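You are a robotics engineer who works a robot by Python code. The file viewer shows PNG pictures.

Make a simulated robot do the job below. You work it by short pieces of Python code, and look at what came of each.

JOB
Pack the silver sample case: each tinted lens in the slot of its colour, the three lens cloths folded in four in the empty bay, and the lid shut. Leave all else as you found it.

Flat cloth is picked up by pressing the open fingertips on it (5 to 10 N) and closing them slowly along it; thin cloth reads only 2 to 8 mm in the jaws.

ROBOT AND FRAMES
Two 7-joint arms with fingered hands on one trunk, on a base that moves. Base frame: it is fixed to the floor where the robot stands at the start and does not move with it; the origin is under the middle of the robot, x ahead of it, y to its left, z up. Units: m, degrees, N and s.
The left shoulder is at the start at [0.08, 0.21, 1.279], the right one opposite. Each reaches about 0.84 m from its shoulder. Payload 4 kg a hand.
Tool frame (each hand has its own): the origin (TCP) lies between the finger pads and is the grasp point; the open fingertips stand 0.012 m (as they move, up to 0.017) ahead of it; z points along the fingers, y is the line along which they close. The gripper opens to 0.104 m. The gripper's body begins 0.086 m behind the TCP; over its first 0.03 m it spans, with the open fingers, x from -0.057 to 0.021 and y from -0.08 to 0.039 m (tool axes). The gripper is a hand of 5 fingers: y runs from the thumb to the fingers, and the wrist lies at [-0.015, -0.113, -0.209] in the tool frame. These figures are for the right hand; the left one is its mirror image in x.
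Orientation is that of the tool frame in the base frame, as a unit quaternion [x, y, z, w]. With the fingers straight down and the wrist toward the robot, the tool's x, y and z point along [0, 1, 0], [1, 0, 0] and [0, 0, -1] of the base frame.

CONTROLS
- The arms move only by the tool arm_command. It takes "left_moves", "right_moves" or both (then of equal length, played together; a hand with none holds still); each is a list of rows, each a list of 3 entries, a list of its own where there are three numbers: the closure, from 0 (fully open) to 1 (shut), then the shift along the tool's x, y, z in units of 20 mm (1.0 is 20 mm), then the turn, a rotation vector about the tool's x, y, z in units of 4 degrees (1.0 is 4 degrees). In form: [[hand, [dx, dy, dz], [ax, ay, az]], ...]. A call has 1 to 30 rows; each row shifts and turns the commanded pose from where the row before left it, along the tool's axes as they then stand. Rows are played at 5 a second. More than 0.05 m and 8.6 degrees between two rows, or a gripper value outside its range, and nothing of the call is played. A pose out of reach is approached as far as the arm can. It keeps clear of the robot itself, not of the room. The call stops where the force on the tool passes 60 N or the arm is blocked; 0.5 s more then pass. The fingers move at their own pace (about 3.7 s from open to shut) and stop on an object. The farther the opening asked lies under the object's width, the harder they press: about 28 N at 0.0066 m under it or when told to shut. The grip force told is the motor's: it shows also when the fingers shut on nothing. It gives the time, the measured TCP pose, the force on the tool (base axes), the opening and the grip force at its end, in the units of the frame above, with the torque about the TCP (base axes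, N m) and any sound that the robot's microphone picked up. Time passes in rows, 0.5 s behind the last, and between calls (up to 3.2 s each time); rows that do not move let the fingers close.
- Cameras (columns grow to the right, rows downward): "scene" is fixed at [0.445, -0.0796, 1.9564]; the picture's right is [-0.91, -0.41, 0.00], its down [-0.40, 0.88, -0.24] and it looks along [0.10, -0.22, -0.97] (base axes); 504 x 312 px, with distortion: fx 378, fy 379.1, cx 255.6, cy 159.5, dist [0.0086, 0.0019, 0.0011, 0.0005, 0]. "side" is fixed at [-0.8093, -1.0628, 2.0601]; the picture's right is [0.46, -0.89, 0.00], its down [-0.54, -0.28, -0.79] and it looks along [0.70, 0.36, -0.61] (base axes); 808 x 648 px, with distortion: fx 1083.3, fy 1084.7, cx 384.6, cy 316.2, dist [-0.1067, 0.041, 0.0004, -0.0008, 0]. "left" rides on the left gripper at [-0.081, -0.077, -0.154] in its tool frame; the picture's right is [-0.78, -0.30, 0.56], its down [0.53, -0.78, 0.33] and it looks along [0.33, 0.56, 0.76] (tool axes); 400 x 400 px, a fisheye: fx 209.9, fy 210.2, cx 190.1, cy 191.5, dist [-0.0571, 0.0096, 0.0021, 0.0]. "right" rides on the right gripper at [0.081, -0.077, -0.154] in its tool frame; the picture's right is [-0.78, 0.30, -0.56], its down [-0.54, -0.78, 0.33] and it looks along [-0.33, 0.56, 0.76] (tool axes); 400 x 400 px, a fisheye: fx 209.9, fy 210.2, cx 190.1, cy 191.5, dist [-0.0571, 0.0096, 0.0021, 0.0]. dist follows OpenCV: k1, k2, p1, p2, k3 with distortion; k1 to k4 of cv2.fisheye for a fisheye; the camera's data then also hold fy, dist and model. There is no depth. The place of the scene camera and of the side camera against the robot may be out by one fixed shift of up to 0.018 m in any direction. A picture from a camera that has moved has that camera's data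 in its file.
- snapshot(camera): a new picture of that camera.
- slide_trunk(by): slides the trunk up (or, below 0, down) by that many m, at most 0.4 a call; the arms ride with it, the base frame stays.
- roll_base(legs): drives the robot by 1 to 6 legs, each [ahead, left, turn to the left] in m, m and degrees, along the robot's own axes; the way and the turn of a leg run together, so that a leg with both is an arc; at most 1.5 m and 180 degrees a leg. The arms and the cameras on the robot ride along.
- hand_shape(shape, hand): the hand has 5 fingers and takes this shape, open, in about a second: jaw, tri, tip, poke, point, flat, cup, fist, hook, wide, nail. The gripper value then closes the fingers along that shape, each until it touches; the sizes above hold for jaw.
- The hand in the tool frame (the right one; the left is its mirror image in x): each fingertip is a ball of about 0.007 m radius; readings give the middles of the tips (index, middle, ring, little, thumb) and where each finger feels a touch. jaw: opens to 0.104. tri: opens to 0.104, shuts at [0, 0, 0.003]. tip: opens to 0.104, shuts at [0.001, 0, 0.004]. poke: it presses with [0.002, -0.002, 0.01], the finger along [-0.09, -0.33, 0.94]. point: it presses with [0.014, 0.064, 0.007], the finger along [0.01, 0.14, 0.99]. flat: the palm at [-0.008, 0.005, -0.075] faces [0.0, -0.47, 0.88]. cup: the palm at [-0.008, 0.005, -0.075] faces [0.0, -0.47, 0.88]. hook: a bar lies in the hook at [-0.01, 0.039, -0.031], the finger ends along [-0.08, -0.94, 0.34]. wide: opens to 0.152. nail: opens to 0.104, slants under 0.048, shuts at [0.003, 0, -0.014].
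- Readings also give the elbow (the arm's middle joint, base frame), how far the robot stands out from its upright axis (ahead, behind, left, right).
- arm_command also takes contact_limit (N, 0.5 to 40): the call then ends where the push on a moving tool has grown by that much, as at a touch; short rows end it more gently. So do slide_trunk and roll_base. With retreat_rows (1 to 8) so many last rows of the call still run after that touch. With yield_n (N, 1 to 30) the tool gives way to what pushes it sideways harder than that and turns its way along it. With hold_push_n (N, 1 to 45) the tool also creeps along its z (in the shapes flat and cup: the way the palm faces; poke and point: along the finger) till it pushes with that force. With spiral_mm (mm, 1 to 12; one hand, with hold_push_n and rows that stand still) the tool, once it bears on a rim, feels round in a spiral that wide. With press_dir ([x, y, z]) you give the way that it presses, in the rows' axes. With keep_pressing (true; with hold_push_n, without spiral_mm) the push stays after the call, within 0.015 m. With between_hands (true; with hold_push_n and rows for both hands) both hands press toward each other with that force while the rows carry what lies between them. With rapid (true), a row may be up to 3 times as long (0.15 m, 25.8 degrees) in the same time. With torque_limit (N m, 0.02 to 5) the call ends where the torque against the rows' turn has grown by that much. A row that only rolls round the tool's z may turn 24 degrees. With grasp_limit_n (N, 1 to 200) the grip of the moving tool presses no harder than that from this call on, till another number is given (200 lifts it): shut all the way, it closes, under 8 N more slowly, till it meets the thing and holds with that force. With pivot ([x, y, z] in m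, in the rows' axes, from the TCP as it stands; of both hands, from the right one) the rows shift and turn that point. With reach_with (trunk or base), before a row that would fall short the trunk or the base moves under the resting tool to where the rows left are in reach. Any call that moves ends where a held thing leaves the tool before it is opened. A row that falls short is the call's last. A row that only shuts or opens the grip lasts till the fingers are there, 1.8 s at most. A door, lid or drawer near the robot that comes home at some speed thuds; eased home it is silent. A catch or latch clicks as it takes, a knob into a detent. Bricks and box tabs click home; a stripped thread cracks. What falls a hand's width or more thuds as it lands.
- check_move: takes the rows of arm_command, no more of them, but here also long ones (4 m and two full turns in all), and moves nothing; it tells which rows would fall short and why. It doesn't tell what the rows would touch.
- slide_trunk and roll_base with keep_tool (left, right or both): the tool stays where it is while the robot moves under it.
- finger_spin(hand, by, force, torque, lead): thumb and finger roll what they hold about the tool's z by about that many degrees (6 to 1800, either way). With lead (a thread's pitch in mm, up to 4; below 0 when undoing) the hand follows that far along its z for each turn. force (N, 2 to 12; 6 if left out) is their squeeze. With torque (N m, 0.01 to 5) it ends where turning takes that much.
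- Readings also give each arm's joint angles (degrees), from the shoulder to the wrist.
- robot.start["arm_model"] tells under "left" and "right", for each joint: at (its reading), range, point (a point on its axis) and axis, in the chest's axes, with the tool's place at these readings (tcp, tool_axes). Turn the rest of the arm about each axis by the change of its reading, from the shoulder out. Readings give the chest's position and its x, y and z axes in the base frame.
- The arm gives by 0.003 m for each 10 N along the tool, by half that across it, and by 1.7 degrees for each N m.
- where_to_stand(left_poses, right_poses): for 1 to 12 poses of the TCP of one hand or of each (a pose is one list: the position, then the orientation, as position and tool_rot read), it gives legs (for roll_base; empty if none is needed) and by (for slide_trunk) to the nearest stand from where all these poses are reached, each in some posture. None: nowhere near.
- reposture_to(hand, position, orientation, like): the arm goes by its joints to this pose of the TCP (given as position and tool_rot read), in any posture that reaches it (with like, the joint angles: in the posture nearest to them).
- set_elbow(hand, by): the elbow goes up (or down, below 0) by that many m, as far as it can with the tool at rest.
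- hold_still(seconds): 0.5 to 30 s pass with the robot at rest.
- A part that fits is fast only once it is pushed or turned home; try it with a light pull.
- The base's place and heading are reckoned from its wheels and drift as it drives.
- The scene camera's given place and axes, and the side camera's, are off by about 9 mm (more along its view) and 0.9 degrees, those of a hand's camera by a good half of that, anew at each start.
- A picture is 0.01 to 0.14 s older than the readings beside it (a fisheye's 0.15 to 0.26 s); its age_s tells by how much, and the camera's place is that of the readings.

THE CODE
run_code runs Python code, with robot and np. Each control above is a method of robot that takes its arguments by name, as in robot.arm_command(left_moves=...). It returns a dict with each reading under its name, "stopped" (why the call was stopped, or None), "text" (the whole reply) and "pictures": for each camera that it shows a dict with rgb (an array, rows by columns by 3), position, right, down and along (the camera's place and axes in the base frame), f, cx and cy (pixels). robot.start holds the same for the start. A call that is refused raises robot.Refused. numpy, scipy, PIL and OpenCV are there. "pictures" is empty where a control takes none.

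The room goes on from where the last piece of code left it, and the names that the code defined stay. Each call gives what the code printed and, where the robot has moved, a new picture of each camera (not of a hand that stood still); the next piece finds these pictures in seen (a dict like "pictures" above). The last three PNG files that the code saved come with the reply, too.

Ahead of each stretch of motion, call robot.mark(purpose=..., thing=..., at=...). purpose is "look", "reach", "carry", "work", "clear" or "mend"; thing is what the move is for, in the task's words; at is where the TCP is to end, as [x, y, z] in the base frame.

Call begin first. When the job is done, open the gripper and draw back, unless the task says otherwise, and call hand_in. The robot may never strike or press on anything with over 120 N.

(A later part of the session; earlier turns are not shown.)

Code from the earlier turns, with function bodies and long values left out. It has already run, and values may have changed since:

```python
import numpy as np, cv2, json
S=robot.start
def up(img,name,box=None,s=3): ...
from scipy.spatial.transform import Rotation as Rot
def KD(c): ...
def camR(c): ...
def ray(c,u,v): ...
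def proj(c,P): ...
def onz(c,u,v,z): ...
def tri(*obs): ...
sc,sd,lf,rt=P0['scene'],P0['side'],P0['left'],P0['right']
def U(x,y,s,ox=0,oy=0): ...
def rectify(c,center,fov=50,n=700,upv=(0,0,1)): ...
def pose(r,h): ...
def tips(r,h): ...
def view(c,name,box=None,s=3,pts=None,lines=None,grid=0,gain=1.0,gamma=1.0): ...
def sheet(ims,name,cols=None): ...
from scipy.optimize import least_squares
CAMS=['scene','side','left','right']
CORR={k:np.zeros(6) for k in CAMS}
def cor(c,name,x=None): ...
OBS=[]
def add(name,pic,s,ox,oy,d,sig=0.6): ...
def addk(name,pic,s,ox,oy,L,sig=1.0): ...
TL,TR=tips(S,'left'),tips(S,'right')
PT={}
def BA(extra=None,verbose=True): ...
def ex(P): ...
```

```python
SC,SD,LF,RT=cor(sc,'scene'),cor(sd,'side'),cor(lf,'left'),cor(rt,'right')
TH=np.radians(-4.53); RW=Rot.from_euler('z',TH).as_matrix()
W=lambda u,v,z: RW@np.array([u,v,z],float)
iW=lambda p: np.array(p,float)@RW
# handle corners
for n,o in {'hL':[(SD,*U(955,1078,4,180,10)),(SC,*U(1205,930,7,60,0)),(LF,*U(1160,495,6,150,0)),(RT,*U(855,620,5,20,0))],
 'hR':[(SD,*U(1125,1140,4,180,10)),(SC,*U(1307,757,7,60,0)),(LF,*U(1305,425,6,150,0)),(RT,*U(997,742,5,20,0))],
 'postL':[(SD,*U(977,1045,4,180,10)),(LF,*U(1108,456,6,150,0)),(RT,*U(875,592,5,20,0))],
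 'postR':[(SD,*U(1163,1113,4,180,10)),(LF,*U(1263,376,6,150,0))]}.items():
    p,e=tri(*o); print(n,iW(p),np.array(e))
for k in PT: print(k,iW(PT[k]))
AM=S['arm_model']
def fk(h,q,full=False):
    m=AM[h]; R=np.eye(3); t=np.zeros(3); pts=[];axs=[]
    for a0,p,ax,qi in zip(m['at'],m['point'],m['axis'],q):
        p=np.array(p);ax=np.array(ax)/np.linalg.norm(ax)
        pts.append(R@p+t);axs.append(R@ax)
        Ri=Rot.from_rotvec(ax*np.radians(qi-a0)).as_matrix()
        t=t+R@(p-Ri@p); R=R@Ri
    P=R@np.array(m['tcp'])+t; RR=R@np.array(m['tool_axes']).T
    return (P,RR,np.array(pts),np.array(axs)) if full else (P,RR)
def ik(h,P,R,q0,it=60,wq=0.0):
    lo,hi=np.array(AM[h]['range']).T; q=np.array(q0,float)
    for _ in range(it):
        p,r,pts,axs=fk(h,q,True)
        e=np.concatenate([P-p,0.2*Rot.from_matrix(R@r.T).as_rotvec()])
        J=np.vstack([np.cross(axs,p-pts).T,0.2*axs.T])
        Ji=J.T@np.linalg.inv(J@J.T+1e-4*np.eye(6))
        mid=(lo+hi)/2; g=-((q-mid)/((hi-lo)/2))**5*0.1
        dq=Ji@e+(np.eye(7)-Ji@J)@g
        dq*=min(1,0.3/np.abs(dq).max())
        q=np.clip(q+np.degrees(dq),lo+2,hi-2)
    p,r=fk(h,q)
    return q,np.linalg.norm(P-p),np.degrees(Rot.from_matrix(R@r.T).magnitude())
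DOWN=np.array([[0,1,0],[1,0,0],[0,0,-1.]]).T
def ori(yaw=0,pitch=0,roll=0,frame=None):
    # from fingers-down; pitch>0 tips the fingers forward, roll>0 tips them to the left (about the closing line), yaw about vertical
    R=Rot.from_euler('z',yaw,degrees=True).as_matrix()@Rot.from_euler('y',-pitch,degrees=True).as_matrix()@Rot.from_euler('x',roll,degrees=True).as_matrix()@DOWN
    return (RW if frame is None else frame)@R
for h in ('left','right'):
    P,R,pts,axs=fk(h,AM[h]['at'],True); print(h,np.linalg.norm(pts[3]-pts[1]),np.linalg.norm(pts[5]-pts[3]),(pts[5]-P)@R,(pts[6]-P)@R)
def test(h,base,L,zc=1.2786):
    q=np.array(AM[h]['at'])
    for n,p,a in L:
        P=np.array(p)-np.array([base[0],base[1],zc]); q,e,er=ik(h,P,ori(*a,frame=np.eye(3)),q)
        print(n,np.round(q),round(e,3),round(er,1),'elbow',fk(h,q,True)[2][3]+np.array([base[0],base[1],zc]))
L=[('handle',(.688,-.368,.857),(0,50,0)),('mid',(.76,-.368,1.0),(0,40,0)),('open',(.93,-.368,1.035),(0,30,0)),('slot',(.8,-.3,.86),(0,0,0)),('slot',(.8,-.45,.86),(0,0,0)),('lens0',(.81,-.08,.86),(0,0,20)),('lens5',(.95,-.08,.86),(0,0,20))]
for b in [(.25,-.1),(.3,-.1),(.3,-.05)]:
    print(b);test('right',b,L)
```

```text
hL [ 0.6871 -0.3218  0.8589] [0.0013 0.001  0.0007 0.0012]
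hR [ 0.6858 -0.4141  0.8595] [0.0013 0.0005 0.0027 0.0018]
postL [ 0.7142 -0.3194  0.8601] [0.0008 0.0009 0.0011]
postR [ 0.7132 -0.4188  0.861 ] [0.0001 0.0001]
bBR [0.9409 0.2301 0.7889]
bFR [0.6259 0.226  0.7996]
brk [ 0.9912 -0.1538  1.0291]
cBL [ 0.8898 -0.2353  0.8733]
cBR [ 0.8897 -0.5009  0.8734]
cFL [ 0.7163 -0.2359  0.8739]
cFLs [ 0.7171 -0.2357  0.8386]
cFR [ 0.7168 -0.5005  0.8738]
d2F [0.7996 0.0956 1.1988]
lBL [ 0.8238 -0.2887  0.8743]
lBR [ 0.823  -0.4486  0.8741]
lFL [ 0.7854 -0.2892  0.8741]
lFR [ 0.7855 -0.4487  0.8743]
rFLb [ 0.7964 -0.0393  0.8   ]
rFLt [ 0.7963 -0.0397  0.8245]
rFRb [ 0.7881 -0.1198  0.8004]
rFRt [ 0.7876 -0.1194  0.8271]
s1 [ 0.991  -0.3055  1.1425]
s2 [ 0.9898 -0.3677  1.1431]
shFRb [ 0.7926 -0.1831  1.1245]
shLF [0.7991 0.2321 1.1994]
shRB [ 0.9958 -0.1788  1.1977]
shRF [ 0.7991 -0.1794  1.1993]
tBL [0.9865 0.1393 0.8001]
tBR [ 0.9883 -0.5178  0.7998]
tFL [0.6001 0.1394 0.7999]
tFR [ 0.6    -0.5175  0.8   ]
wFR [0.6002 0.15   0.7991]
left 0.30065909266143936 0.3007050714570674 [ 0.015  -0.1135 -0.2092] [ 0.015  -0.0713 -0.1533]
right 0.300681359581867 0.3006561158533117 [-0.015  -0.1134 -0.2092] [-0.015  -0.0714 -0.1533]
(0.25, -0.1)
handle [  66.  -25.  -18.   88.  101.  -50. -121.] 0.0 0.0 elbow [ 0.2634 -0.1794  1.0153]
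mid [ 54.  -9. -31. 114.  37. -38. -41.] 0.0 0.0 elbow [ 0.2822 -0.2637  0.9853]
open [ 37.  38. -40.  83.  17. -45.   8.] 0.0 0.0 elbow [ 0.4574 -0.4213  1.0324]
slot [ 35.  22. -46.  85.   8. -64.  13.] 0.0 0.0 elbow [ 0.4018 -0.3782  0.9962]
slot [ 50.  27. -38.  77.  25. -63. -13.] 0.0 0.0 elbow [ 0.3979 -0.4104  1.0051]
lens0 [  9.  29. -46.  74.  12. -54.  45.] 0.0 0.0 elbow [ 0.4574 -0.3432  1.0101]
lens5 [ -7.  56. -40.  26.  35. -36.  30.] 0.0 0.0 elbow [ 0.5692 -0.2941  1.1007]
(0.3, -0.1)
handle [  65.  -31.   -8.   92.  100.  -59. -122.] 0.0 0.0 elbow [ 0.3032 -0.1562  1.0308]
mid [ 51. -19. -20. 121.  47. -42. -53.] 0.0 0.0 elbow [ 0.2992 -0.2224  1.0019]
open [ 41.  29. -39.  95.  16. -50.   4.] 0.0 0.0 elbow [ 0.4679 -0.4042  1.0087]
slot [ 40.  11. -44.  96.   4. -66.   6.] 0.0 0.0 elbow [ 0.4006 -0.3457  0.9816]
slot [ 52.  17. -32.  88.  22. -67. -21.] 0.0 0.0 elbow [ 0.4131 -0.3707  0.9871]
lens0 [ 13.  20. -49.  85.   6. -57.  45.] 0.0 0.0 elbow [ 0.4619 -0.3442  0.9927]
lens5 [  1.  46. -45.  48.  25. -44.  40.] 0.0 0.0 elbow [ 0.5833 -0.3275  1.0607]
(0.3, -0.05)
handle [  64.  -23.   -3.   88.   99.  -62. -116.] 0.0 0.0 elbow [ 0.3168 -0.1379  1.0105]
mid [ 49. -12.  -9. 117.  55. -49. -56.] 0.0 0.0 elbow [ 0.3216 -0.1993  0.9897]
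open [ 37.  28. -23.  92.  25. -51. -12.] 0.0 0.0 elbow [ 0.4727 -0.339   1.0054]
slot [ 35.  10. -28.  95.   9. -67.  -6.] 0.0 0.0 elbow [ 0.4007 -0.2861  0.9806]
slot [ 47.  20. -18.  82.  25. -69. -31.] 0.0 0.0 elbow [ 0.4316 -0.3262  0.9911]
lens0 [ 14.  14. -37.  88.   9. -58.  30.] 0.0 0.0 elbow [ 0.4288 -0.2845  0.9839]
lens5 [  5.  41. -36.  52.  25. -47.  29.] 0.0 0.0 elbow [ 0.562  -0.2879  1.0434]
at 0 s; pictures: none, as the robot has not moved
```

```python
L=[('pre',(.63,-.356,.92),(0,42,0)),('handle',(.686,-.356,.86),(0,42,0)),('mid',(.76,-.356,1.0),(0,40,0)),('open',(.96,-.356,1.03),(0,38,0)),('slot',(.8,-.3,.85),(0,0,0)),('slot',(.8,-.45,.85),(0,0,0)),('lens0',(.81,-.08,.85),(-6,0,0)),('lens5',(.95,-.095,.85),(-6,0,0)),('lens5',(.95,-.095,.89),(-6,0,15)),('fold',(.63,-.03,.81),(0,0,0)),('fold',(.63,-.03,.81),(60,0,0)),('bin',(.89,-.11,1.17),(0,15,0)),('binup',(.8,-.05,1.4),(0,40,0))]
for b,z in [((.27,-.06),1.279),((.27,-.06),1.2)]:
    print(b,z);test('right',b,L,z)
print(robot.check_move.__doc__)
import inspect
print([m for m in dir(robot) if not m.startswith('_')])
```

```text
(0.27, -0.06) 1.279
pre [ 59. -33.   1. 112.  84. -59. -97.] 0.0 0.0 elbow [ 0.2563 -0.1131  1.0389]
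handle [  53.  -24.   -6.   96.   89.  -46. -104.] 0.0 0.0 elbow [ 0.2626 -0.1581  1.0131]
mid [ 45.  -9. -15. 115.  46. -42. -48.] 0.0 0.0 elbow [ 0.2965 -0.224   0.9866]
open [ 32.  31. -26.  80.  23. -33.  -9.] 0.0 0.0 elbow [ 0.463  -0.351   1.0144]
slot [ 31.  15. -29.  87.   9. -63.  -2.] 0.0 0.0 elbow [ 0.3952 -0.3086  0.9853]
slot [ 45.  24. -21.  76.  24. -64. -27.] 0.0 0.0 elbow [ 0.417  -0.347   0.9976]
lens0 [ -2.  27. -38.  75. -10. -71.  49.] 0.0 0.0 elbow [ 0.4714 -0.2761  1.0056]
lens5 [ -9.  52. -34.  34.   2. -53.  43.] 0.0 0.0 elbow [ 0.5737 -0.2438  1.0829]
lens5 [ -2.  47. -28.  48.  13. -52.  36.] 0.0 0.0 elbow [ 0.5558 -0.2722  1.0627]
fold [ -7.   1. -47.  93. -30. -72.  57.] 0.0 0.0 elbow [ 0.3395 -0.2847  0.9794]
fold [ -1.  -1. -28.  95.  20. -63. -36.] 0.0 0.0 elbow [ 0.3247 -0.2787  0.9799]
bin [ -8.  57. -18.  86.  -4. -94.  23.] 0.0 0.0 elbow [ 0.5884 -0.2404  1.1017]
binup [-38.  76.  -4.  96. -37. -99.   8.] 0.0 0.0 elbow [ 0.5748 -0.0943  1.1881]
(0.27, -0.06) 1.2
pre [ 59. -33.   1. 127.  76. -61. -79.] 0.0 0.0 elbow [ 0.2541 -0.1145  0.9599]
handle [ 49. -26.  -4. 112.  76. -45. -84.] 0.0 0.0 elbow [ 0.2502 -0.1574  0.9387]
mid [ 45.   0. -17. 124.  34. -55. -28.] 0.0 0.0 elbow [ 0.331  -0.26    0.9004]
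open [ 31.  39. -24.  85.  21. -46.  -3.] 0.0 0.0 elbow [ 0.4935 -0.3644  0.9557]
slot [ 32.  22. -31.  96.  11. -78.   2.] 0.0 0.0 elbow [ 0.4228 -0.3282  0.9155]
slot [ 48.  30. -25.  85.  26. -77. -20.] 0.0 0.0 elbow [ 0.4309 -0.3724  0.9309]
lens0 [ -0.  34. -41.  84.  -5. -84.  47.] 0.0 0.0 elbow [ 0.5015 -0.2808  0.9425]
lens5 [ -6.  55. -35.  46.   5. -66.  41.] 0.0 0.0 elbow [ 0.5843 -0.2572  1.0155]
lens5 [  1.  52. -30.  57.  16. -65.  37.] 0.0 0.0 elbow [ 0.573  -0.2814  1.0019]
fold [ -7.   7. -50. 105. -25. -88.  53.] 0.0 0.0 elbow [ 0.3729 -0.2814  0.9012]
fold [  8.   4. -39. 106.  20. -77. -27.] 0.0 0.0 elbow [ 0.3522 -0.2822  0.9002]
bin [  -0.   74.  -31.   81.   11. -100.   31.] 0.0 0.0 elbow [ 0.6315 -0.2783  1.1021]
binup [ -17.   97.  -27.   84.   -6. -109.   27.] 0.0 0.0 elbow [ 0.6373 -0.1909  1.2207]
None
['Refused', 'start']
at 0 s; pictures: none, as the robot has not moved
```

```python
from scipy.spatial.transform import Slerp
from scipy.interpolate import PchipInterpolator
ST=S; HIST=[]
GRIP={'left':0.0,'right':0.0}
def cur(h): return pose(ST,h)
def dense(h,wps,start=None,blend=0.04):
    # wps: list of (p,R[,grip]); corners rounded by quadratic blends
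    p0,R0=start if start is not None else cur(h)
    Ps=[np.array(p0)];Rs=[R0];Gs=[GRIP[h]]
    for w in wps:
        Ps.append(np.array(w[0],float) if w[0] is not None else Ps[-1]);Rs.append(w[1] if w[1] is not None else Rs[-1]);Gs.append(w[2] if len(w)>2 and w[2] is not None else Gs[-1])
    Ps=np.array(Ps);RR=Rot.from_matrix(np.array(Rs))
    seg=np.array([max(np.linalg.norm(Ps[i+1]-Ps[i]),0.25*(RR[i].inv()*RR[i+1]).magnitude(),1e-4) for i in range(len(Ps)-1)])
    s=np.concatenate([[0],np.cumsum(seg)]); sl=Slerp(s,RR)
    def lin(t):
        t=min(max(t,0),s[-1]); return np.array([np.interp(t,s,Ps[:,k]) for k in range(3)]),sl(t)
    def at(t):
        g=float(np.interp(t,s,Gs))
        for i in range(1,len(s)-1):
            b=min(blend,seg[i-1]/2,seg[i]/2)
            if b>1e-6 and abs(t-s[i])<b:
                a=(t-s[i]+b)/(2*b); pa,ra=lin(s[i]-b+a*b); pb,rb=lin(s[i]+a*b)
                return pa+(pb-pa)*a,(ra*Rot.from_rotvec((ra.inv()*rb).as_rotvec()*a)).as_matrix(),g
        p,r=lin(t); return p,r.as_matrix(),g
    return at,s[-1],(p0,R0)
def prof(n,ease=2):
    w=np.minimum(np.minimum(np.arange(n)+1,n-np.arange(n))/(ease+1),1.0); return np.cumsum(w)/w.sum()
def nrows(L,step,ease=2):
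    n=1
    while L*np.diff(np.concatenate([[0],prof(n,ease)])).max()>step: n+=1
    return n
def torows(start,seq):
    p,R=start; rows=[]
    for q,Q,g in seq:
        rows.append([float(np.clip(g,0,1)),[float(x) for x in (R.T@(q-p))/0.02],[float(x) for x in np.degrees(Rot.from_matrix(R.T@Q).as_rotvec())/4]]); p,R=q,Q
    return rows
def plan(left=None,right=None,step=0.033,n=None,blend=0.04,ease=2,hold=0,starts={}):
    D={h:dense(h,w,starts.get(h),blend) for h,w in (('left',left),('right',right)) if w}
    n=n or max(nrows(d[1],step,ease) for d in D.values())
    out={}
    for h,(at,L,st) in D.items():
        seq=[at(t*L) for t in prof(n,ease)]; seq+=[seq[-1]]*hold
        out[h+'_moves']=torows(st,seq)
    return out
def brief(r,hs=('left','right')):
    for h in hs:
        p,R=pose(r,h); print(h[0].upper(),'uvz',iW(p),'F',np.round(iW(r[h+'_force']),1),'w',r[h+'_width'],'gf',r[h+'_finger_force'],'q',np.round(r[h+'_joint angles']).astype(int),'el',np.round(iW(r[h+'_elbow']),2),{k:v for k,v in r.items() if k.startswith(h) and 'touch' in k} or '')
    ex_={k:v for k,v in r.items() if k not in S and not (k.startswith(('left','right')) and 'touch' in k)}
    print(' t',r['clock'],'stopped:',r['stopped'],ex_ or '')
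def upd(r,hs=('left','right'),quiet=False):
    global ST
    ST=r; HIST.append(r)
    if not quiet: brief(r,hs)
    return r
def play(m,quiet=False,**kw):
    n=len(next(iter(m.values()))); hs=[k.split('_')[0] for k in m]
    k=-(-n//30); sz=-(-n//k)
    for i in range(0,n,sz):
        part={a:v[i:i+sz] for a,v in m.items()}
        r=robot.arm_command(**part,**kw)
        for h in hs: GRIP[h]=part[h+'_moves'][-1][0]
        upd(r,hs,quiet and not r['stopped'])
        if r['stopped']: break
    return r
def go(left=None,right=None,step=0.033,n=None,blend=0.04,ease=2,hold=0,quiet=False,**kw):
    return play(plan(left,right,step,n,blend,ease,hold),quiet,**kw)
def check(left=None,right=None,**kw):
    m=plan(left,right,**kw); n=len(next(iter(m.values())))
    if n>30: m=plan(left,right,**{**kw,'n':30})
    r=robot.check_move(**m); print(n,'rows:',r['text'] if isinstance(r,dict) else r)
def mark(purpose,thing,at): robot.mark(purpose=purpose,thing=thing,at=[float(x) for x in at])
I3=np.eye(3)
B=np.array([.28,-.05,0])
rel=lambda u,v,z:np.array([u,v,z])-B
check(right=[(rel(.62,-.356,.95),ori(0,35,0,I3)),(rel(.686,-.356,.86),ori(0,38,0,I3)),(rel(.76,-.356,1.0),ori(0,38,0,I3)),(rel(.96,-.356,1.03),ori(0,35,0,I3))])
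check(left=[(rel(.66,.14,1.0),ori(-35,0,0,I3))])
print(tri((SC,340.5,253),(SD,128,558),(LF,326,293)))
```

```text
21 rows: every row is in reach
right fingertips at the last pose, as now bent (base frame): [[0.728, -0.299, 1.062], [0.729, -0.316, 1.062], [0.727, -0.333, 1.065], [0.715, -0.348, 1.079], [0.632, -0.305, 0.996]]
9 rows: every row is in reach
left fingertips at the last pose, as now bent (base frame): [[0.423, 0.153, 0.998], [0.433, 0.166, 0.997], [0.444, 0.179, 1.001], [0.45, 0.193, 1.02], [0.33, 0.225, 0.999]]
(array([ 0.1864, -0.1216,  0.466 ]), [0.09983398319799913, 0.10389757868031972, 0.11035045679364447])
at 0 s; pictures: scene, side
```

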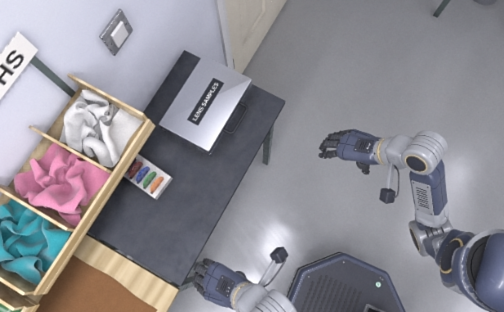

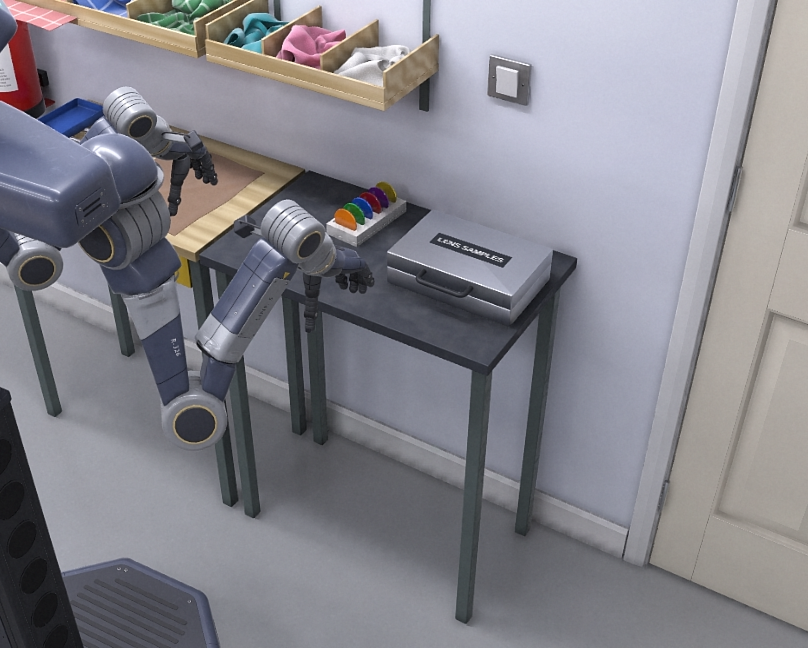

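```python
mark('reach','case lid handle',W(.645,-.356,.925))
go(left=[(rel(.66,.14,1.0),ori(-35,0,0,I3),0.0)],right=[(rel(.645,-.356,.925),ori(0,38,0,I3),0.68)])
b=W(*B); d=b[:2]-np.array([-0.0016,0.0021]); a=np.radians(-2.2)
leg=[float(d[0]*np.cos(a)+d[1]*np.sin(a)),float(-d[0]*np.sin(a)+d[1]*np.cos(a)),-4.6]
r=upd(robot.roll_base(legs=[leg])); print(r['text'])
```

```text
L uvz [0.3626 0.2199 0.9997] F [-0.  -1.2 -0.9] w 0.1037 gf 0.2 q [   6    9   10  127   28 -108  -35] el [0.09 0.22 0.98] 
R uvz [ 0.3867 -0.2751  0.926 ] F [-0.1  3.   1.5] w 0.0316 gf 0.1 q [ 88 -33 -14 115  68 -74 -93] el [ 0.07 -0.02  1.04] 
 t 2.9 stopped: None {"left joints allow a turn about the tool's z of": [200.0, -80.0], "right joints allow a turn about the tool's z of": [70.0, -270.0]}
L uvz [0.6642 0.1401 1.    ] F [ 0.2 -1.6 -1.8] w 0.1037 gf 0.0 q [   6    9   10  127   28 -109  -35] el [0.39 0.16 0.98] 
R uvz [ 0.651  -0.3556  0.9262] F [ 2.8 -1.4  2. ] w 0.0316 gf 0.1 q [ 88 -33 -15 115  68 -74 -93] el [ 0.36 -0.08  1.04] 
 t 5.6 stopped: None 
clock: 5.6
left_position: [0.6732, 0.0872, 1.0]
left_tool_rot: [0.903, 0.429, -0.001, 0.002]
left_force: [0.1, -1.6, -1.8]
left_wrist_torque: [0.2, -0.17, 0.14]
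left_width: 0.1037
left_finger_force: 0.0
left_shape: jaw
left_fingertips: [[-0.0059, 0.0579, 0.0024], [0.0108, 0.0589, 0.0042], [0.0277, 0.06, -0.0004], [0.0431, 0.0571, -0.0191], [0.0005, -0.0592, 0.0019]]
left_joint angles: [6.1, 9.1, 9.8, 127.2, 28.1, -108.7, -35.2]
left_elbow: [0.405, 0.127, 0.979]
right_position: [0.6209, -0.4059, 0.9262]
right_tool_rot: [0.694, 0.643, 0.221, 0.237]
right_force: [2.7, -1.6, 2.0]
right_wrist_torque: [-0.13, 0.35, 0.08]
right_width: 0.0316
right_finger_force: 0.1
right_shape: jaw
right_fingertips: [[0.0068, 0.0237, 0.0043], [-0.0109, 0.0234, 0.0042], [-0.0261, 0.0241, -0.0001], [-0.0435, 0.0265, -0.012], [-0.0001, -0.0239, 0.0029]]
right_joint angles: [88.1, -33.1, -14.6, 115.4, 68.3, -73.7, -92.7]
right_elbow: [0.348, -0.109, 1.038]
trunk travel left (down, up): [-0.654, 0.186]
robot x, y, heading: [0.2839, -0.0748, -4.6]
stands out: [0.46, 0.27, 0.32, 0.37]
chest position: [0.2828, -0.0738, 1.2786]
chest axes: [[0.9971, -0.076, -0.0014], [0.076, 0.9971, -0.0002], [0.0014, 0.0001, 1.0]]
at 6 s; pictures: scene, right, left, side
```

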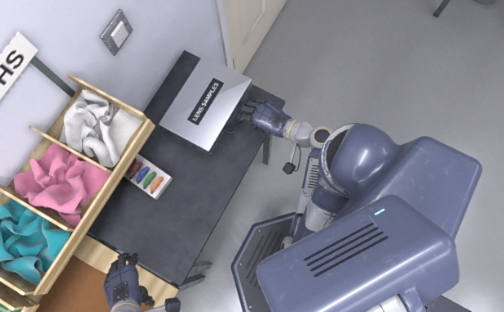

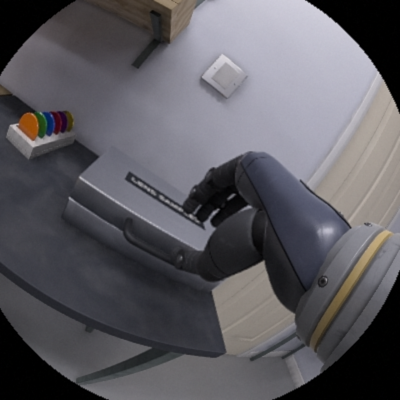

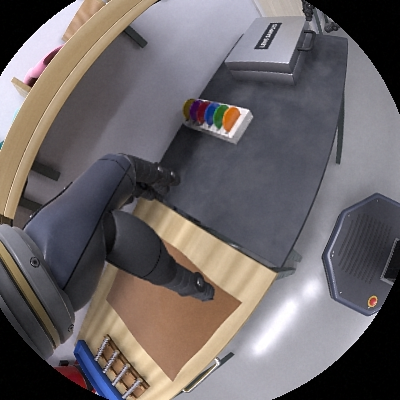

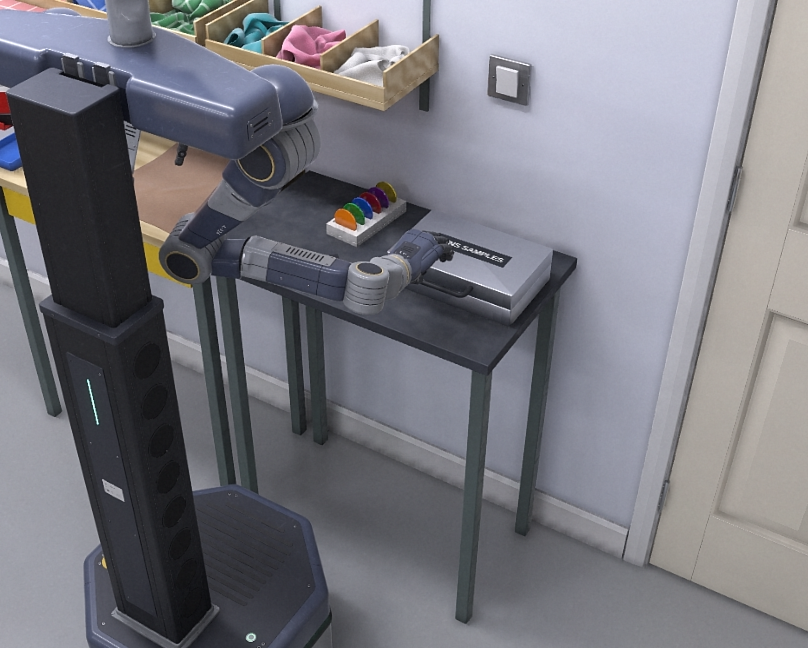

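```python
P1=dict(seen); S1=ST
allp=np.array(list(PT.values()))
view(cor(P1['right'],'right'),'a.png',(0,30,270,370),5,allp,gamma=.6)
view(cor(P1['left'],'left'),'b.png',(110,0,360,320),5,allp,gamma=.7)
```

```text
at 6 s; pictures: a.png, b.png
```

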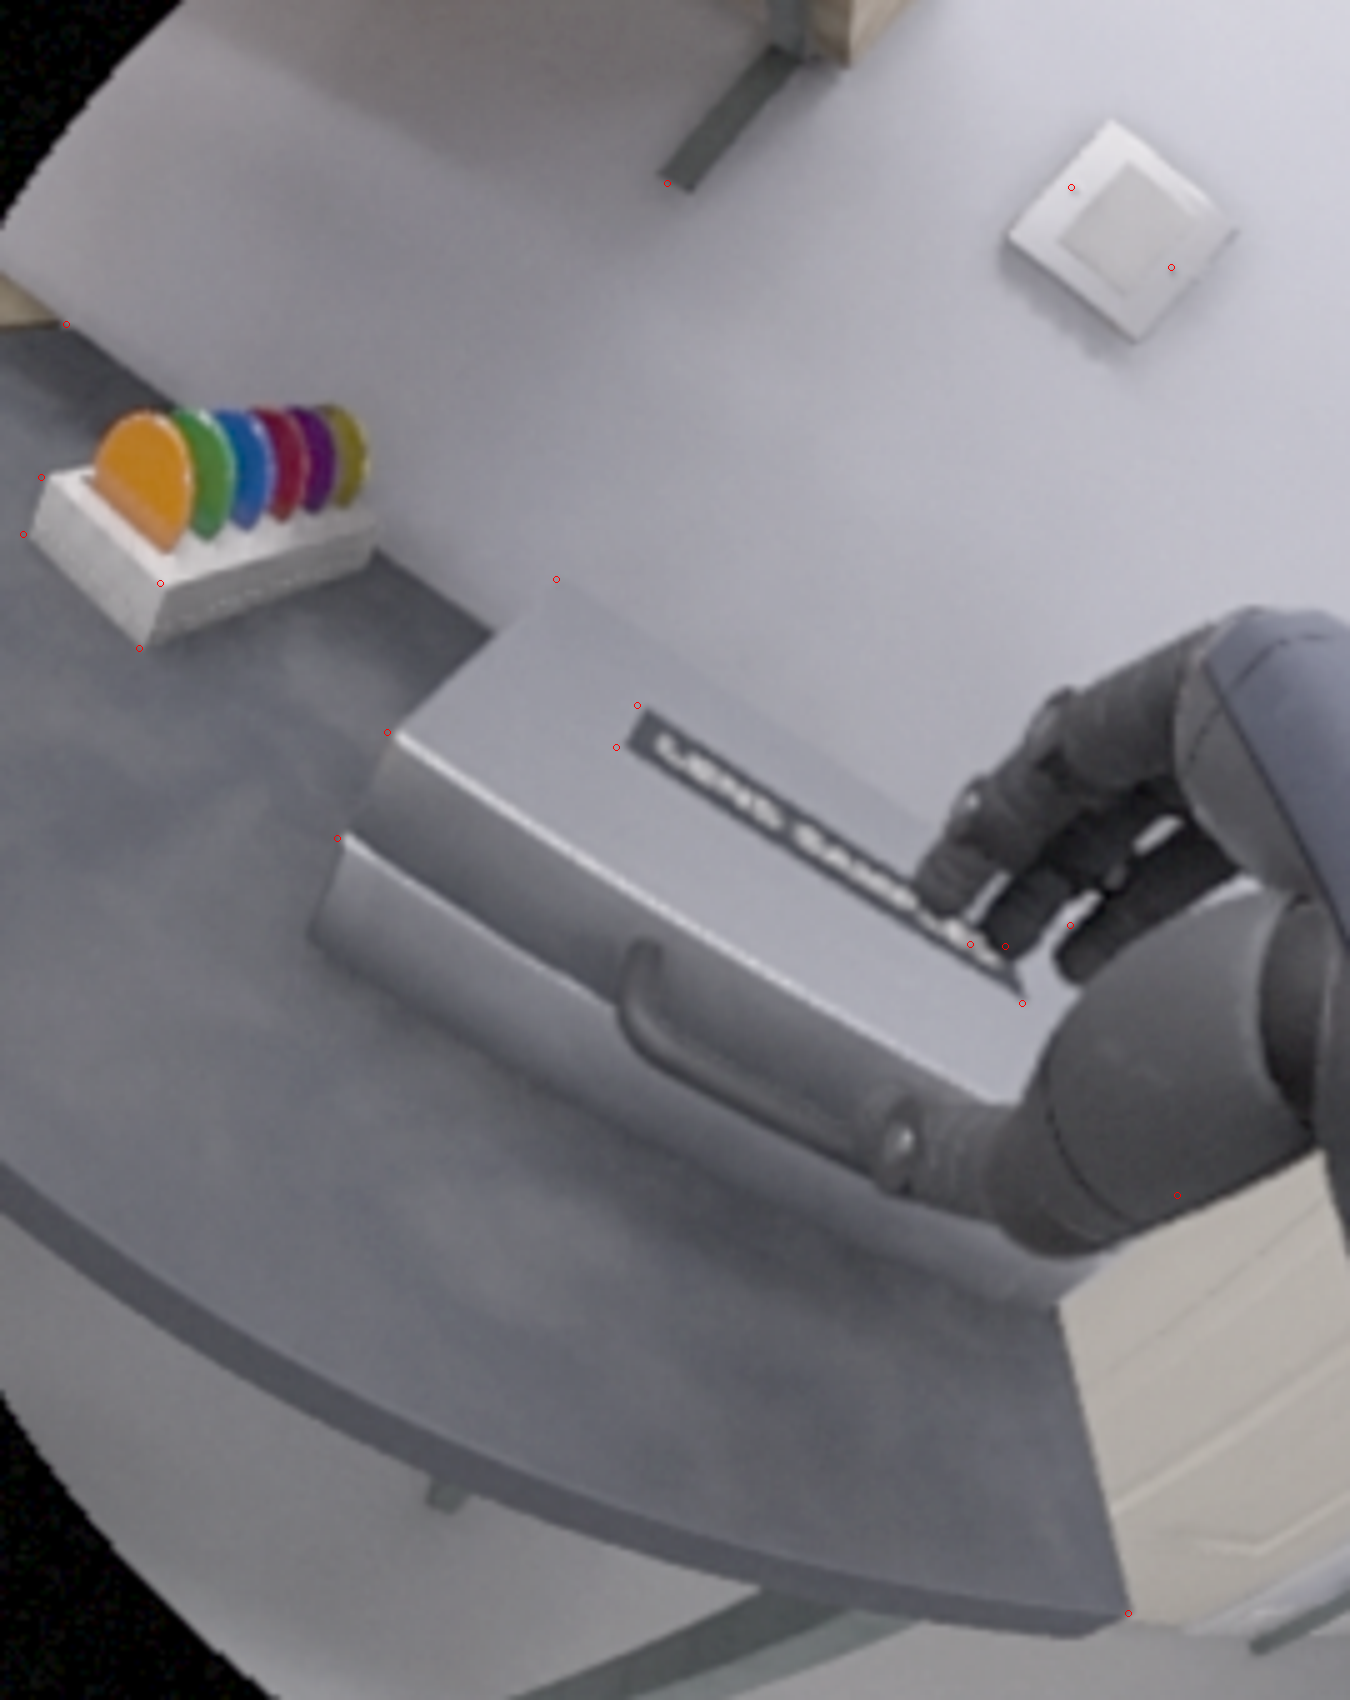

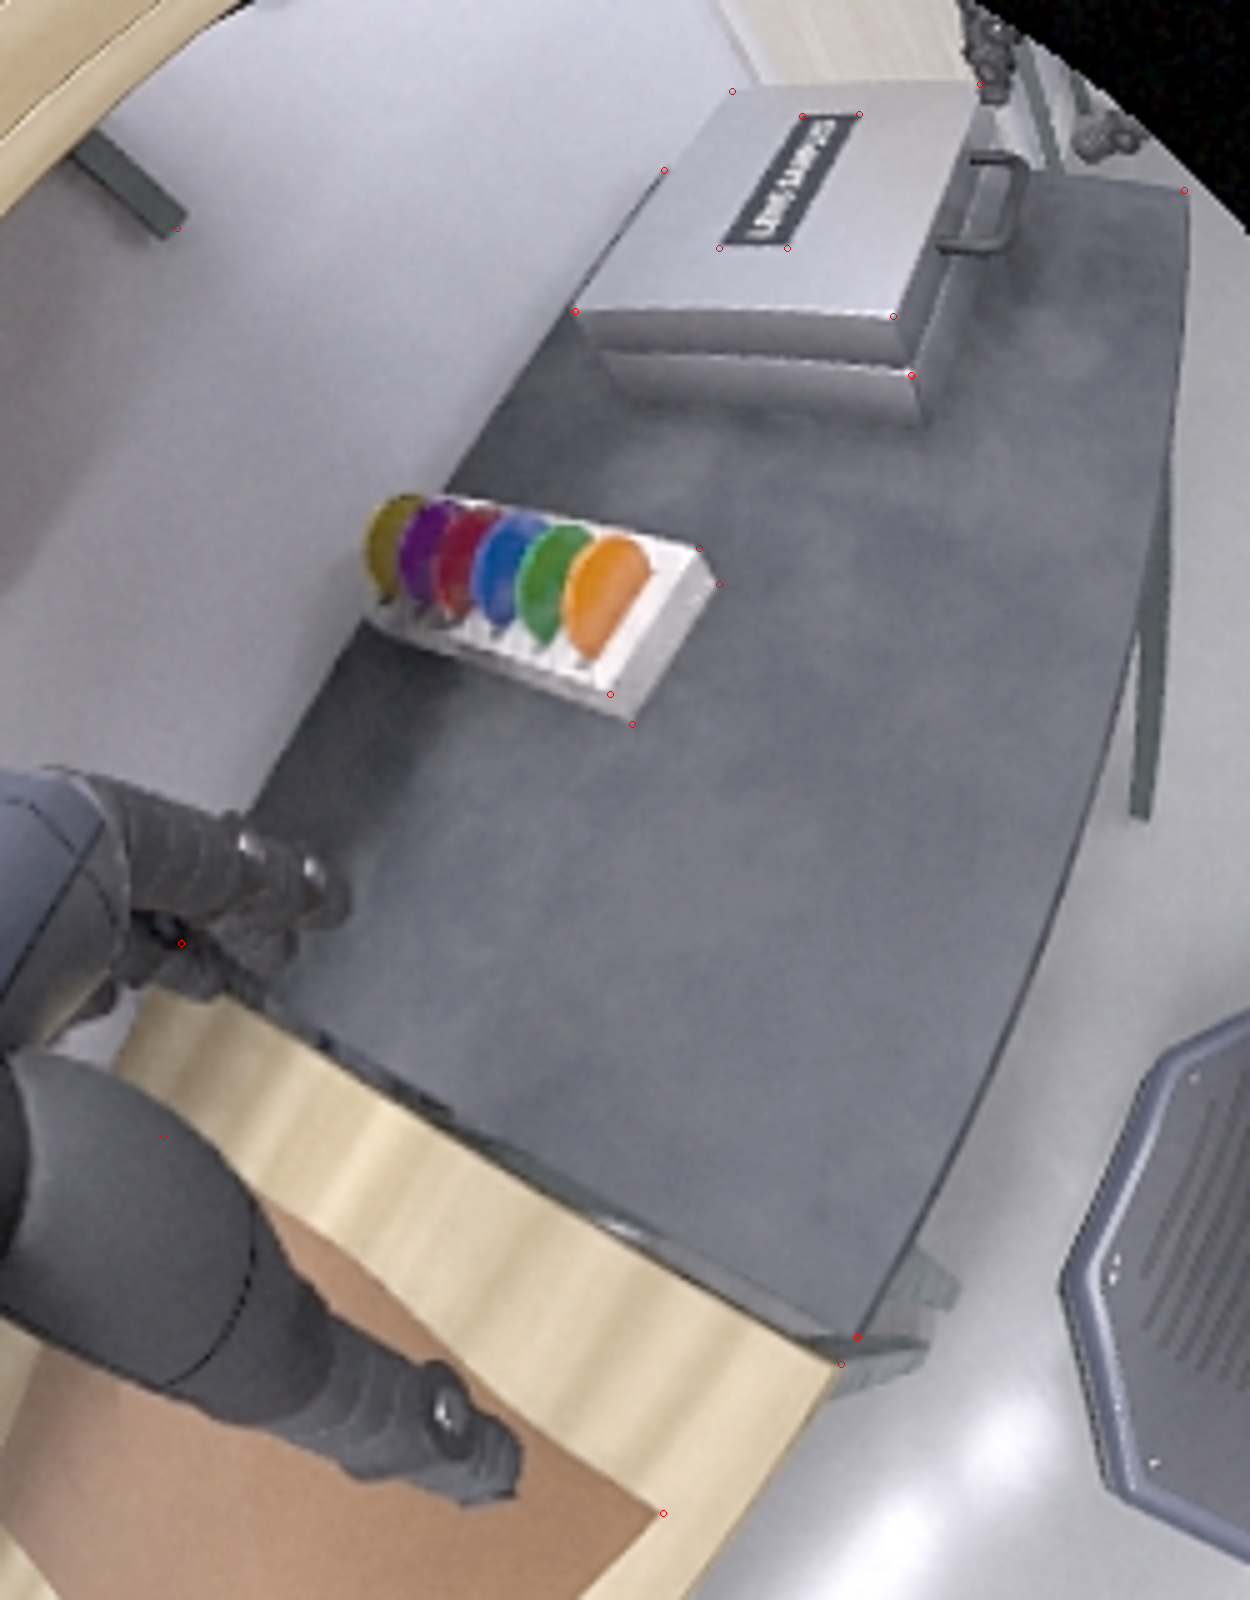

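```python
N0=len(OBS)
r1,l1=P1['right'],P1['left']
add('right',r1,5,0,30,dict(lBL=(644,707),lFL=(622,748),lFR=(1026,1000),cFL=(394,735),cBL=(565,580),cFLs=(345,838),rFLb=(27,535),rFRb=(143,649),rFLt=(45,478),rFRt=(164,584),brk=(675,182),tFR=(1131,1612)))
add('left',l1,5,110,0,dict(lBL=(721,244),lFL=(788,245),lBR=(804,115),lFR=(861,113),cFL=(894,313),cBL=(576,309),cFR=(980,82),cFLs=(912,372),rFLb=(632,719),rFRb=(719,580),rFLt=(610,688),rFRt=(699,544),tFR=(1188,190),tFL=(858,1336),wFR=(839,1363),bFR=(660,1513),brk=(175,228)))
DR=np.zeros(3)
def drift(d):
    R=Rot.from_euler('z',d[2]).as_matrix(); return R,np.array([d[0],d[1],0])
def BA(extra=None,verbose=True):
    global DR
    keys=sorted({o[2] for o in OBS if isinstance(o[2],str)})
    for k in keys:
        if k not in PT: PT[k]=tri(*[(cor(o[1],o[0]),*o[3]) for o in OBS if isinstance(o[2],str) and o[2]==k])[0]
    x0=np.concatenate([CORR[k] for k in CAMS]+[PT[k] for k in keys]+[DR])
    grp={}
    for j,o in enumerate(OBS): grp.setdefault((o[0],id(o[1]),j<N0),[]).append(o)
    def f(x):
        P={k:x[24+3*i:27+3*i] for i,k in enumerate(keys)}; r=[]; Rd,td=drift(x[-3:])
        for (n,_,e0),L in grp.items():
            i=CAMS.index(n); c=cor(L[0][1],n,x[6*i:6*i+6])
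            if e0 and i>=2:
                c['position']=Rd@c['position']+td
                for a in ('right','down','along'): c[a]=Rd@c[a]
            q=proj(c,[P[o[2]] if isinstance(o[2],str) else (Rd@o[2]+td if e0 else o[2]) for o in L])
            r.append(((q-np.array([o[3] for o in L]))/np.array([o[4] for o in L])[:,None]).ravel())
        for i,n in enumerate(CAMS):
            sg=np.array([.011]*3+[.012]*3) if i<2 else np.array([.003]*3+[.007]*3)
            r.append(x[6*i:6*i+6]/sg)
        r.append(x[-3:]/np.array([.003,.003,.004]))
        if extra: r.append(np.array(extra(P)))
        return np.concatenate(r)
    s=least_squares(f,x0,loss='soft_l1',x_scale=0.01)
    for i,n in enumerate(CAMS): CORR[n]=s.x[6*i:6*i+6]
    for i,k in enumerate(keys): PT[k]=s.x[24+3*i:27+3*i]
    DR=s.x[-3:]
    if verbose:
        print('rms',np.sqrt(np.mean(s.fun**2)),'drift',DR)
        for n in CAMS: print(n,CORR[n][:3]*1000,np.degrees(CORR[n][3:]))
BA(ex)
for k in PT: print(k,iW(PT[k]))
def C(n,pics=None): return cor((pics or seen)[n],n)
SC,SD=cor(sc,'scene'),cor(sd,'side')
def box(u0,u1,v0,v1,z): return [W(u0,v0,z),W(u1,v0,z),W(u1,v1,z),W(u0,v1,z),W(u0,v0,z)]
H=[[W(.716,-.319,.859),W(.686,-.319,.859),W(.686,-.418,.859),W(.716,-.418,.859)]]
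sheet([view(C('right'),None,(100,190,220,290),6,lines=H,gamma=.6),view(C('left'),None,(270,10,340,70),10,lines=H,gamma=.7),view(SD,None,(400,255,490,310),8,lines=H,gamma=.7),view(SC,None,(205,90,265,140),12,lines=H,gamma=.7)],'a.png',2)
```

```text
rms 0.4462773392950812 drift [ 0.0007 -0.0004 -0.0013]
scene [-0.9743  7.8579 -2.734 ] [0.3851 0.0356 0.2061]
side [ 1.1998  9.4636 -2.4337] [-0.5823 -0.0083  0.0882]
left [ 4.0855 -0.1994  0.2887] [-0.1528  0.3455 -0.509 ]
right [ 2.7921  0.7394 -1.1732] [-0.08    0.0673  0.0594]
bBR [0.9448 0.2311 0.7875]
bFR [0.6273 0.2257 0.799 ]
brk [ 0.9922 -0.155   1.0303]
cBL [ 0.8902 -0.2373  0.8744]
cBR [ 0.8896 -0.5023  0.8744]
cFL [ 0.7164 -0.2373  0.8747]
cFLs [ 0.7172 -0.2371  0.8398]
cFR [ 0.7169 -0.5017  0.8748]
d2F [0.8001 0.0944 1.1993]
lBL [ 0.8236 -0.2904  0.8754]
lBR [ 0.8229 -0.4499  0.8751]
lFL [ 0.7854 -0.2905  0.8751]
lFR [ 0.7855 -0.4498  0.8754]
rFLb [ 0.7968 -0.0411  0.801 ]
rFLt [ 0.7965 -0.0414  0.8256]
rFRb [ 0.7883 -0.1213  0.8013]
rFRt [ 0.7879 -0.1208  0.8279]
s1 [ 0.9909 -0.307   1.1434]
s2 [ 0.9896 -0.3692  1.144 ]
shFRb [ 0.7928 -0.1844  1.1252]
shLF [0.7998 0.2309 1.1999]
shRB [ 0.9958 -0.1803  1.1986]
shRF [ 0.7992 -0.1806  1.1999]
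tBL [0.9872 0.1376 0.801 ]
tBR [ 0.9883 -0.5193  0.8008]
tFL [0.6004 0.1383 0.8007]
tFR [ 0.5997 -0.5184  0.8007]
wFR [0.6013 0.1492 0.799 ]
at 6 s; pictures: a.png
```

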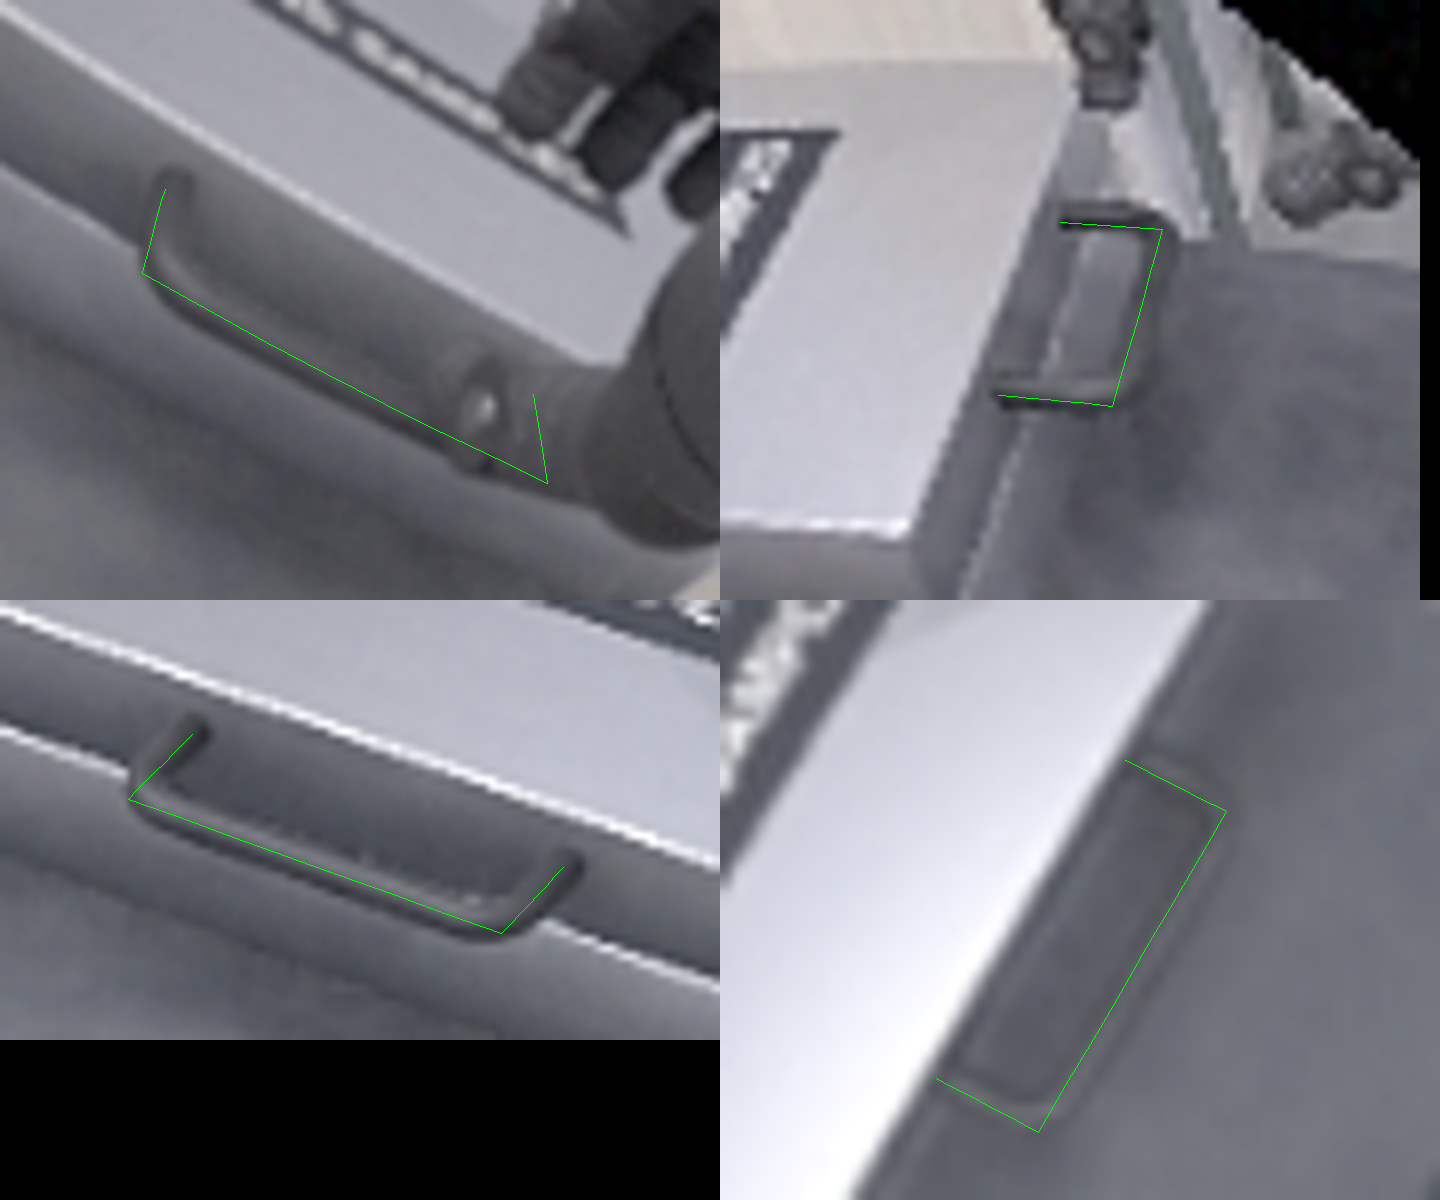

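```python
HB=np.array([.6845,.860]); HG=np.array([.890,.840]); VH=-.358
def lidpose(a,pitch=38,dz=0.003):
    d=HB-HG; t=np.radians(a); q=HG+np.array([d[0]*np.cos(t)+d[1]*np.sin(t),-d[0]*np.sin(t)+d[1]*np.cos(t)])
    R=ori(0,pitch); return W(q[0],VH,q[1])+R[:,2]*dz,R
p,R=lidpose(0)
mark('reach','case lid handle',p)
go(right=[(p-R[:,2]*0.025,R,0.75),(p,R,0.75)],step=0.02)
r=play({'right_moves':[[1.0,[0,0,0],[0,0,0]]]*2},grasp_limit_n=10)
print(r['right_fingertips'])
view(C('right',r['pictures']),'a.png',(120,130,280,290),6,gamma=.6)
```

```text
R uvz [ 0.6865 -0.3582  0.8572] F [-1.7 -0.7  1.3] w 0.0279 gf 0.1 q [  90  -28  -21   99   71  -64 -102] el [ 0.36 -0.1   1.02] 
 t 7.2 stopped: None {"right joints allow a turn about the tool's z of": [80.0, -280.0]}
R uvz [ 0.6874 -0.3579  0.8575] F [ 2.1 -1.1  2.3] w 0.002 gf 9.8 q [  89  -28  -21   99   71  -64 -102] el [ 0.36 -0.1   1.02] {'right_touch': [[0.0054, 0.0051, -0.001], [-0.0116, 0.0045, 0.0004], [-0.0287, 0.0052, -0.0003], [-0.0462, 0.0044, -0.0058], [0.0004, -0.0039, -0.0008]]}
 t 9.5 stopped: None {'left_mean force': [-0.25, -1.2, -0.45], 'right_mean force': [-0.02, -0.79, 2.11], "right joints allow a turn about the tool's z of": [80.0, -280.0]}
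[[0.0062, 0.0071, 0.0036], [-0.011, 0.0092, 0.004], [-0.0279, 0.0098, 0.0002], [-0.043, 0.006, -0.0121], [-0.0005, -0.0083, 0.0023]]
at 9 s; pictures: scene, right, side, a.png
```

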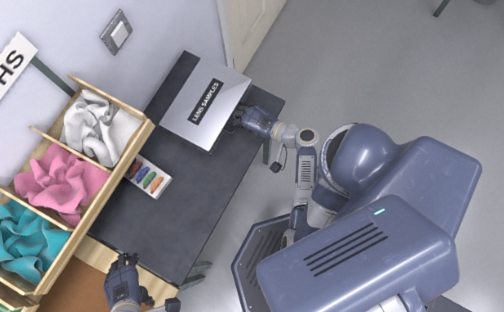

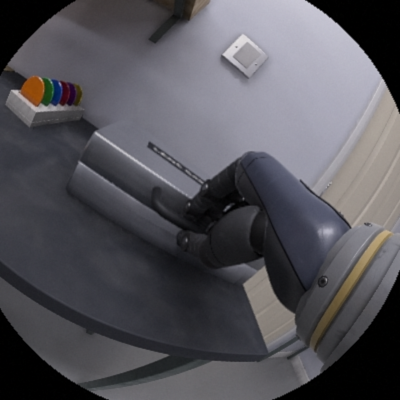

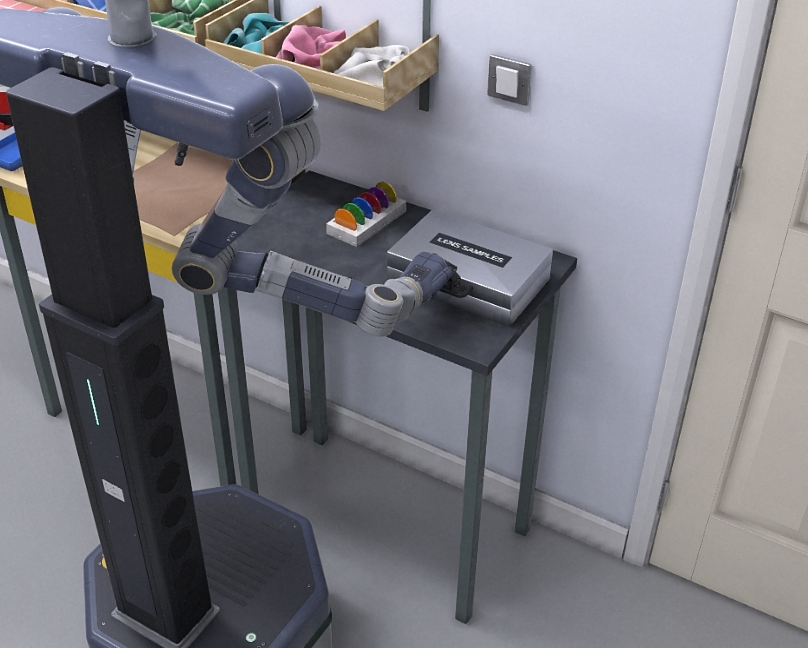

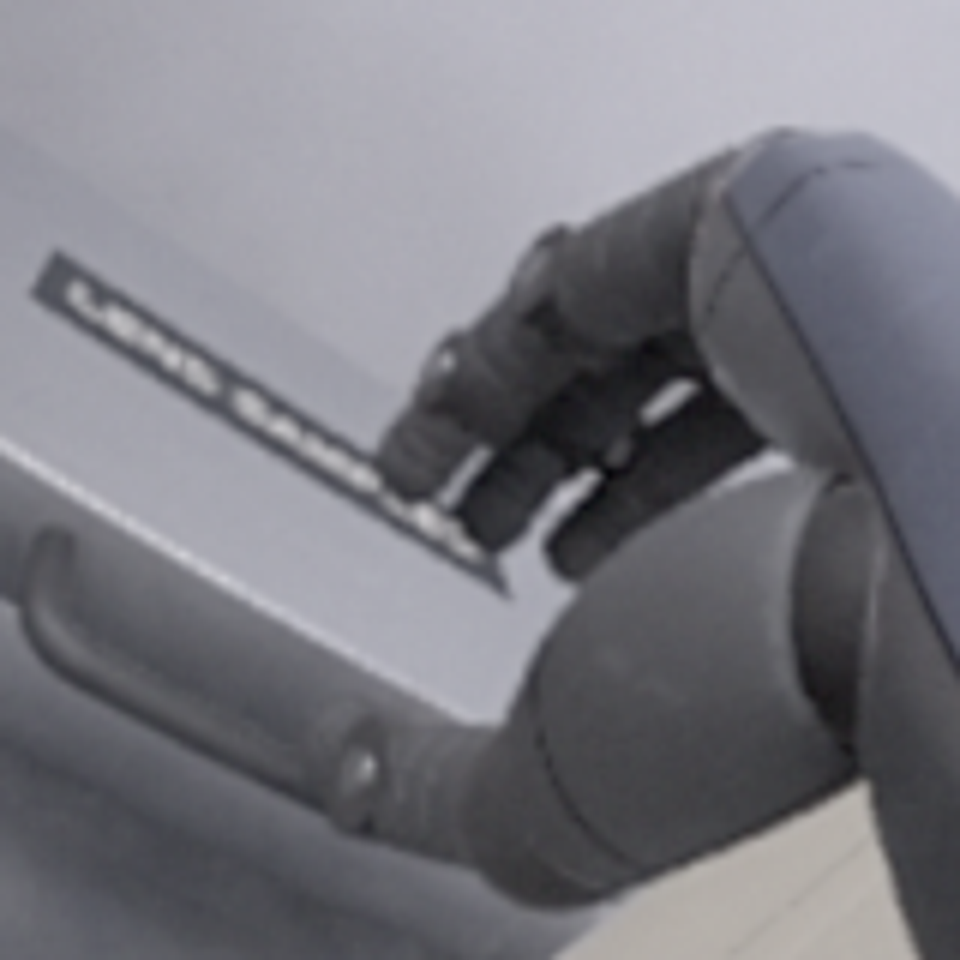

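```python
def arc(a0,a1,n,pf=lambda a:38,**kw):
    seq=[(*lidpose(a,pf(a)),1.0) for a in a0+(a1-a0)*prof(n,2)]
    return play({'right_moves':torows(cur('right'),seq)},**kw)
mark('work','case lid',lidpose(100)[0])
r=arc(0,40,10)
if not r['stopped'] and np.linalg.norm(r['right_force'])<9:
    r=arc(40,85,11)
```

```text
R uvz [ 0.7468 -0.3584  0.9831] F [ 0.6  1.  -2.5] w 0.0031 gf 10.0 q [ 89 -21 -42 117  50 -58 -67] el [ 0.35 -0.14  1.  ] {'right_touch': [[0.0073, 0.0048, -0.003], [-0.0111, 0.0043, -0.0013], [-0.0286, 0.0052, -0.0028], [-0.0427, 0.0044, -0.008], [0.0001, -0.0042, -0.0037]]}
 t 11.9 stopped: None {"right joints allow a turn about the tool's z of": [60.0, -290.0]}
R uvz [ 0.8926 -0.359   1.0471] F [-2.2  2.9 -1.6] w 0.002 gf 9.9 q [ 63  25 -55 101  25 -39  -2] el [ 0.41 -0.37  1.  ] {'right_touch': [[0.0072, 0.0032, -0.0047], None, None, [-0.0429, 0.0029, -0.0098], [-0.0003, -0.0048, -0.0056]]}
 t 14.4 stopped: None {"right joints allow a turn about the tool's z of": [230.0, -210.0]}
at 14 s; pictures: scene, right, side
```

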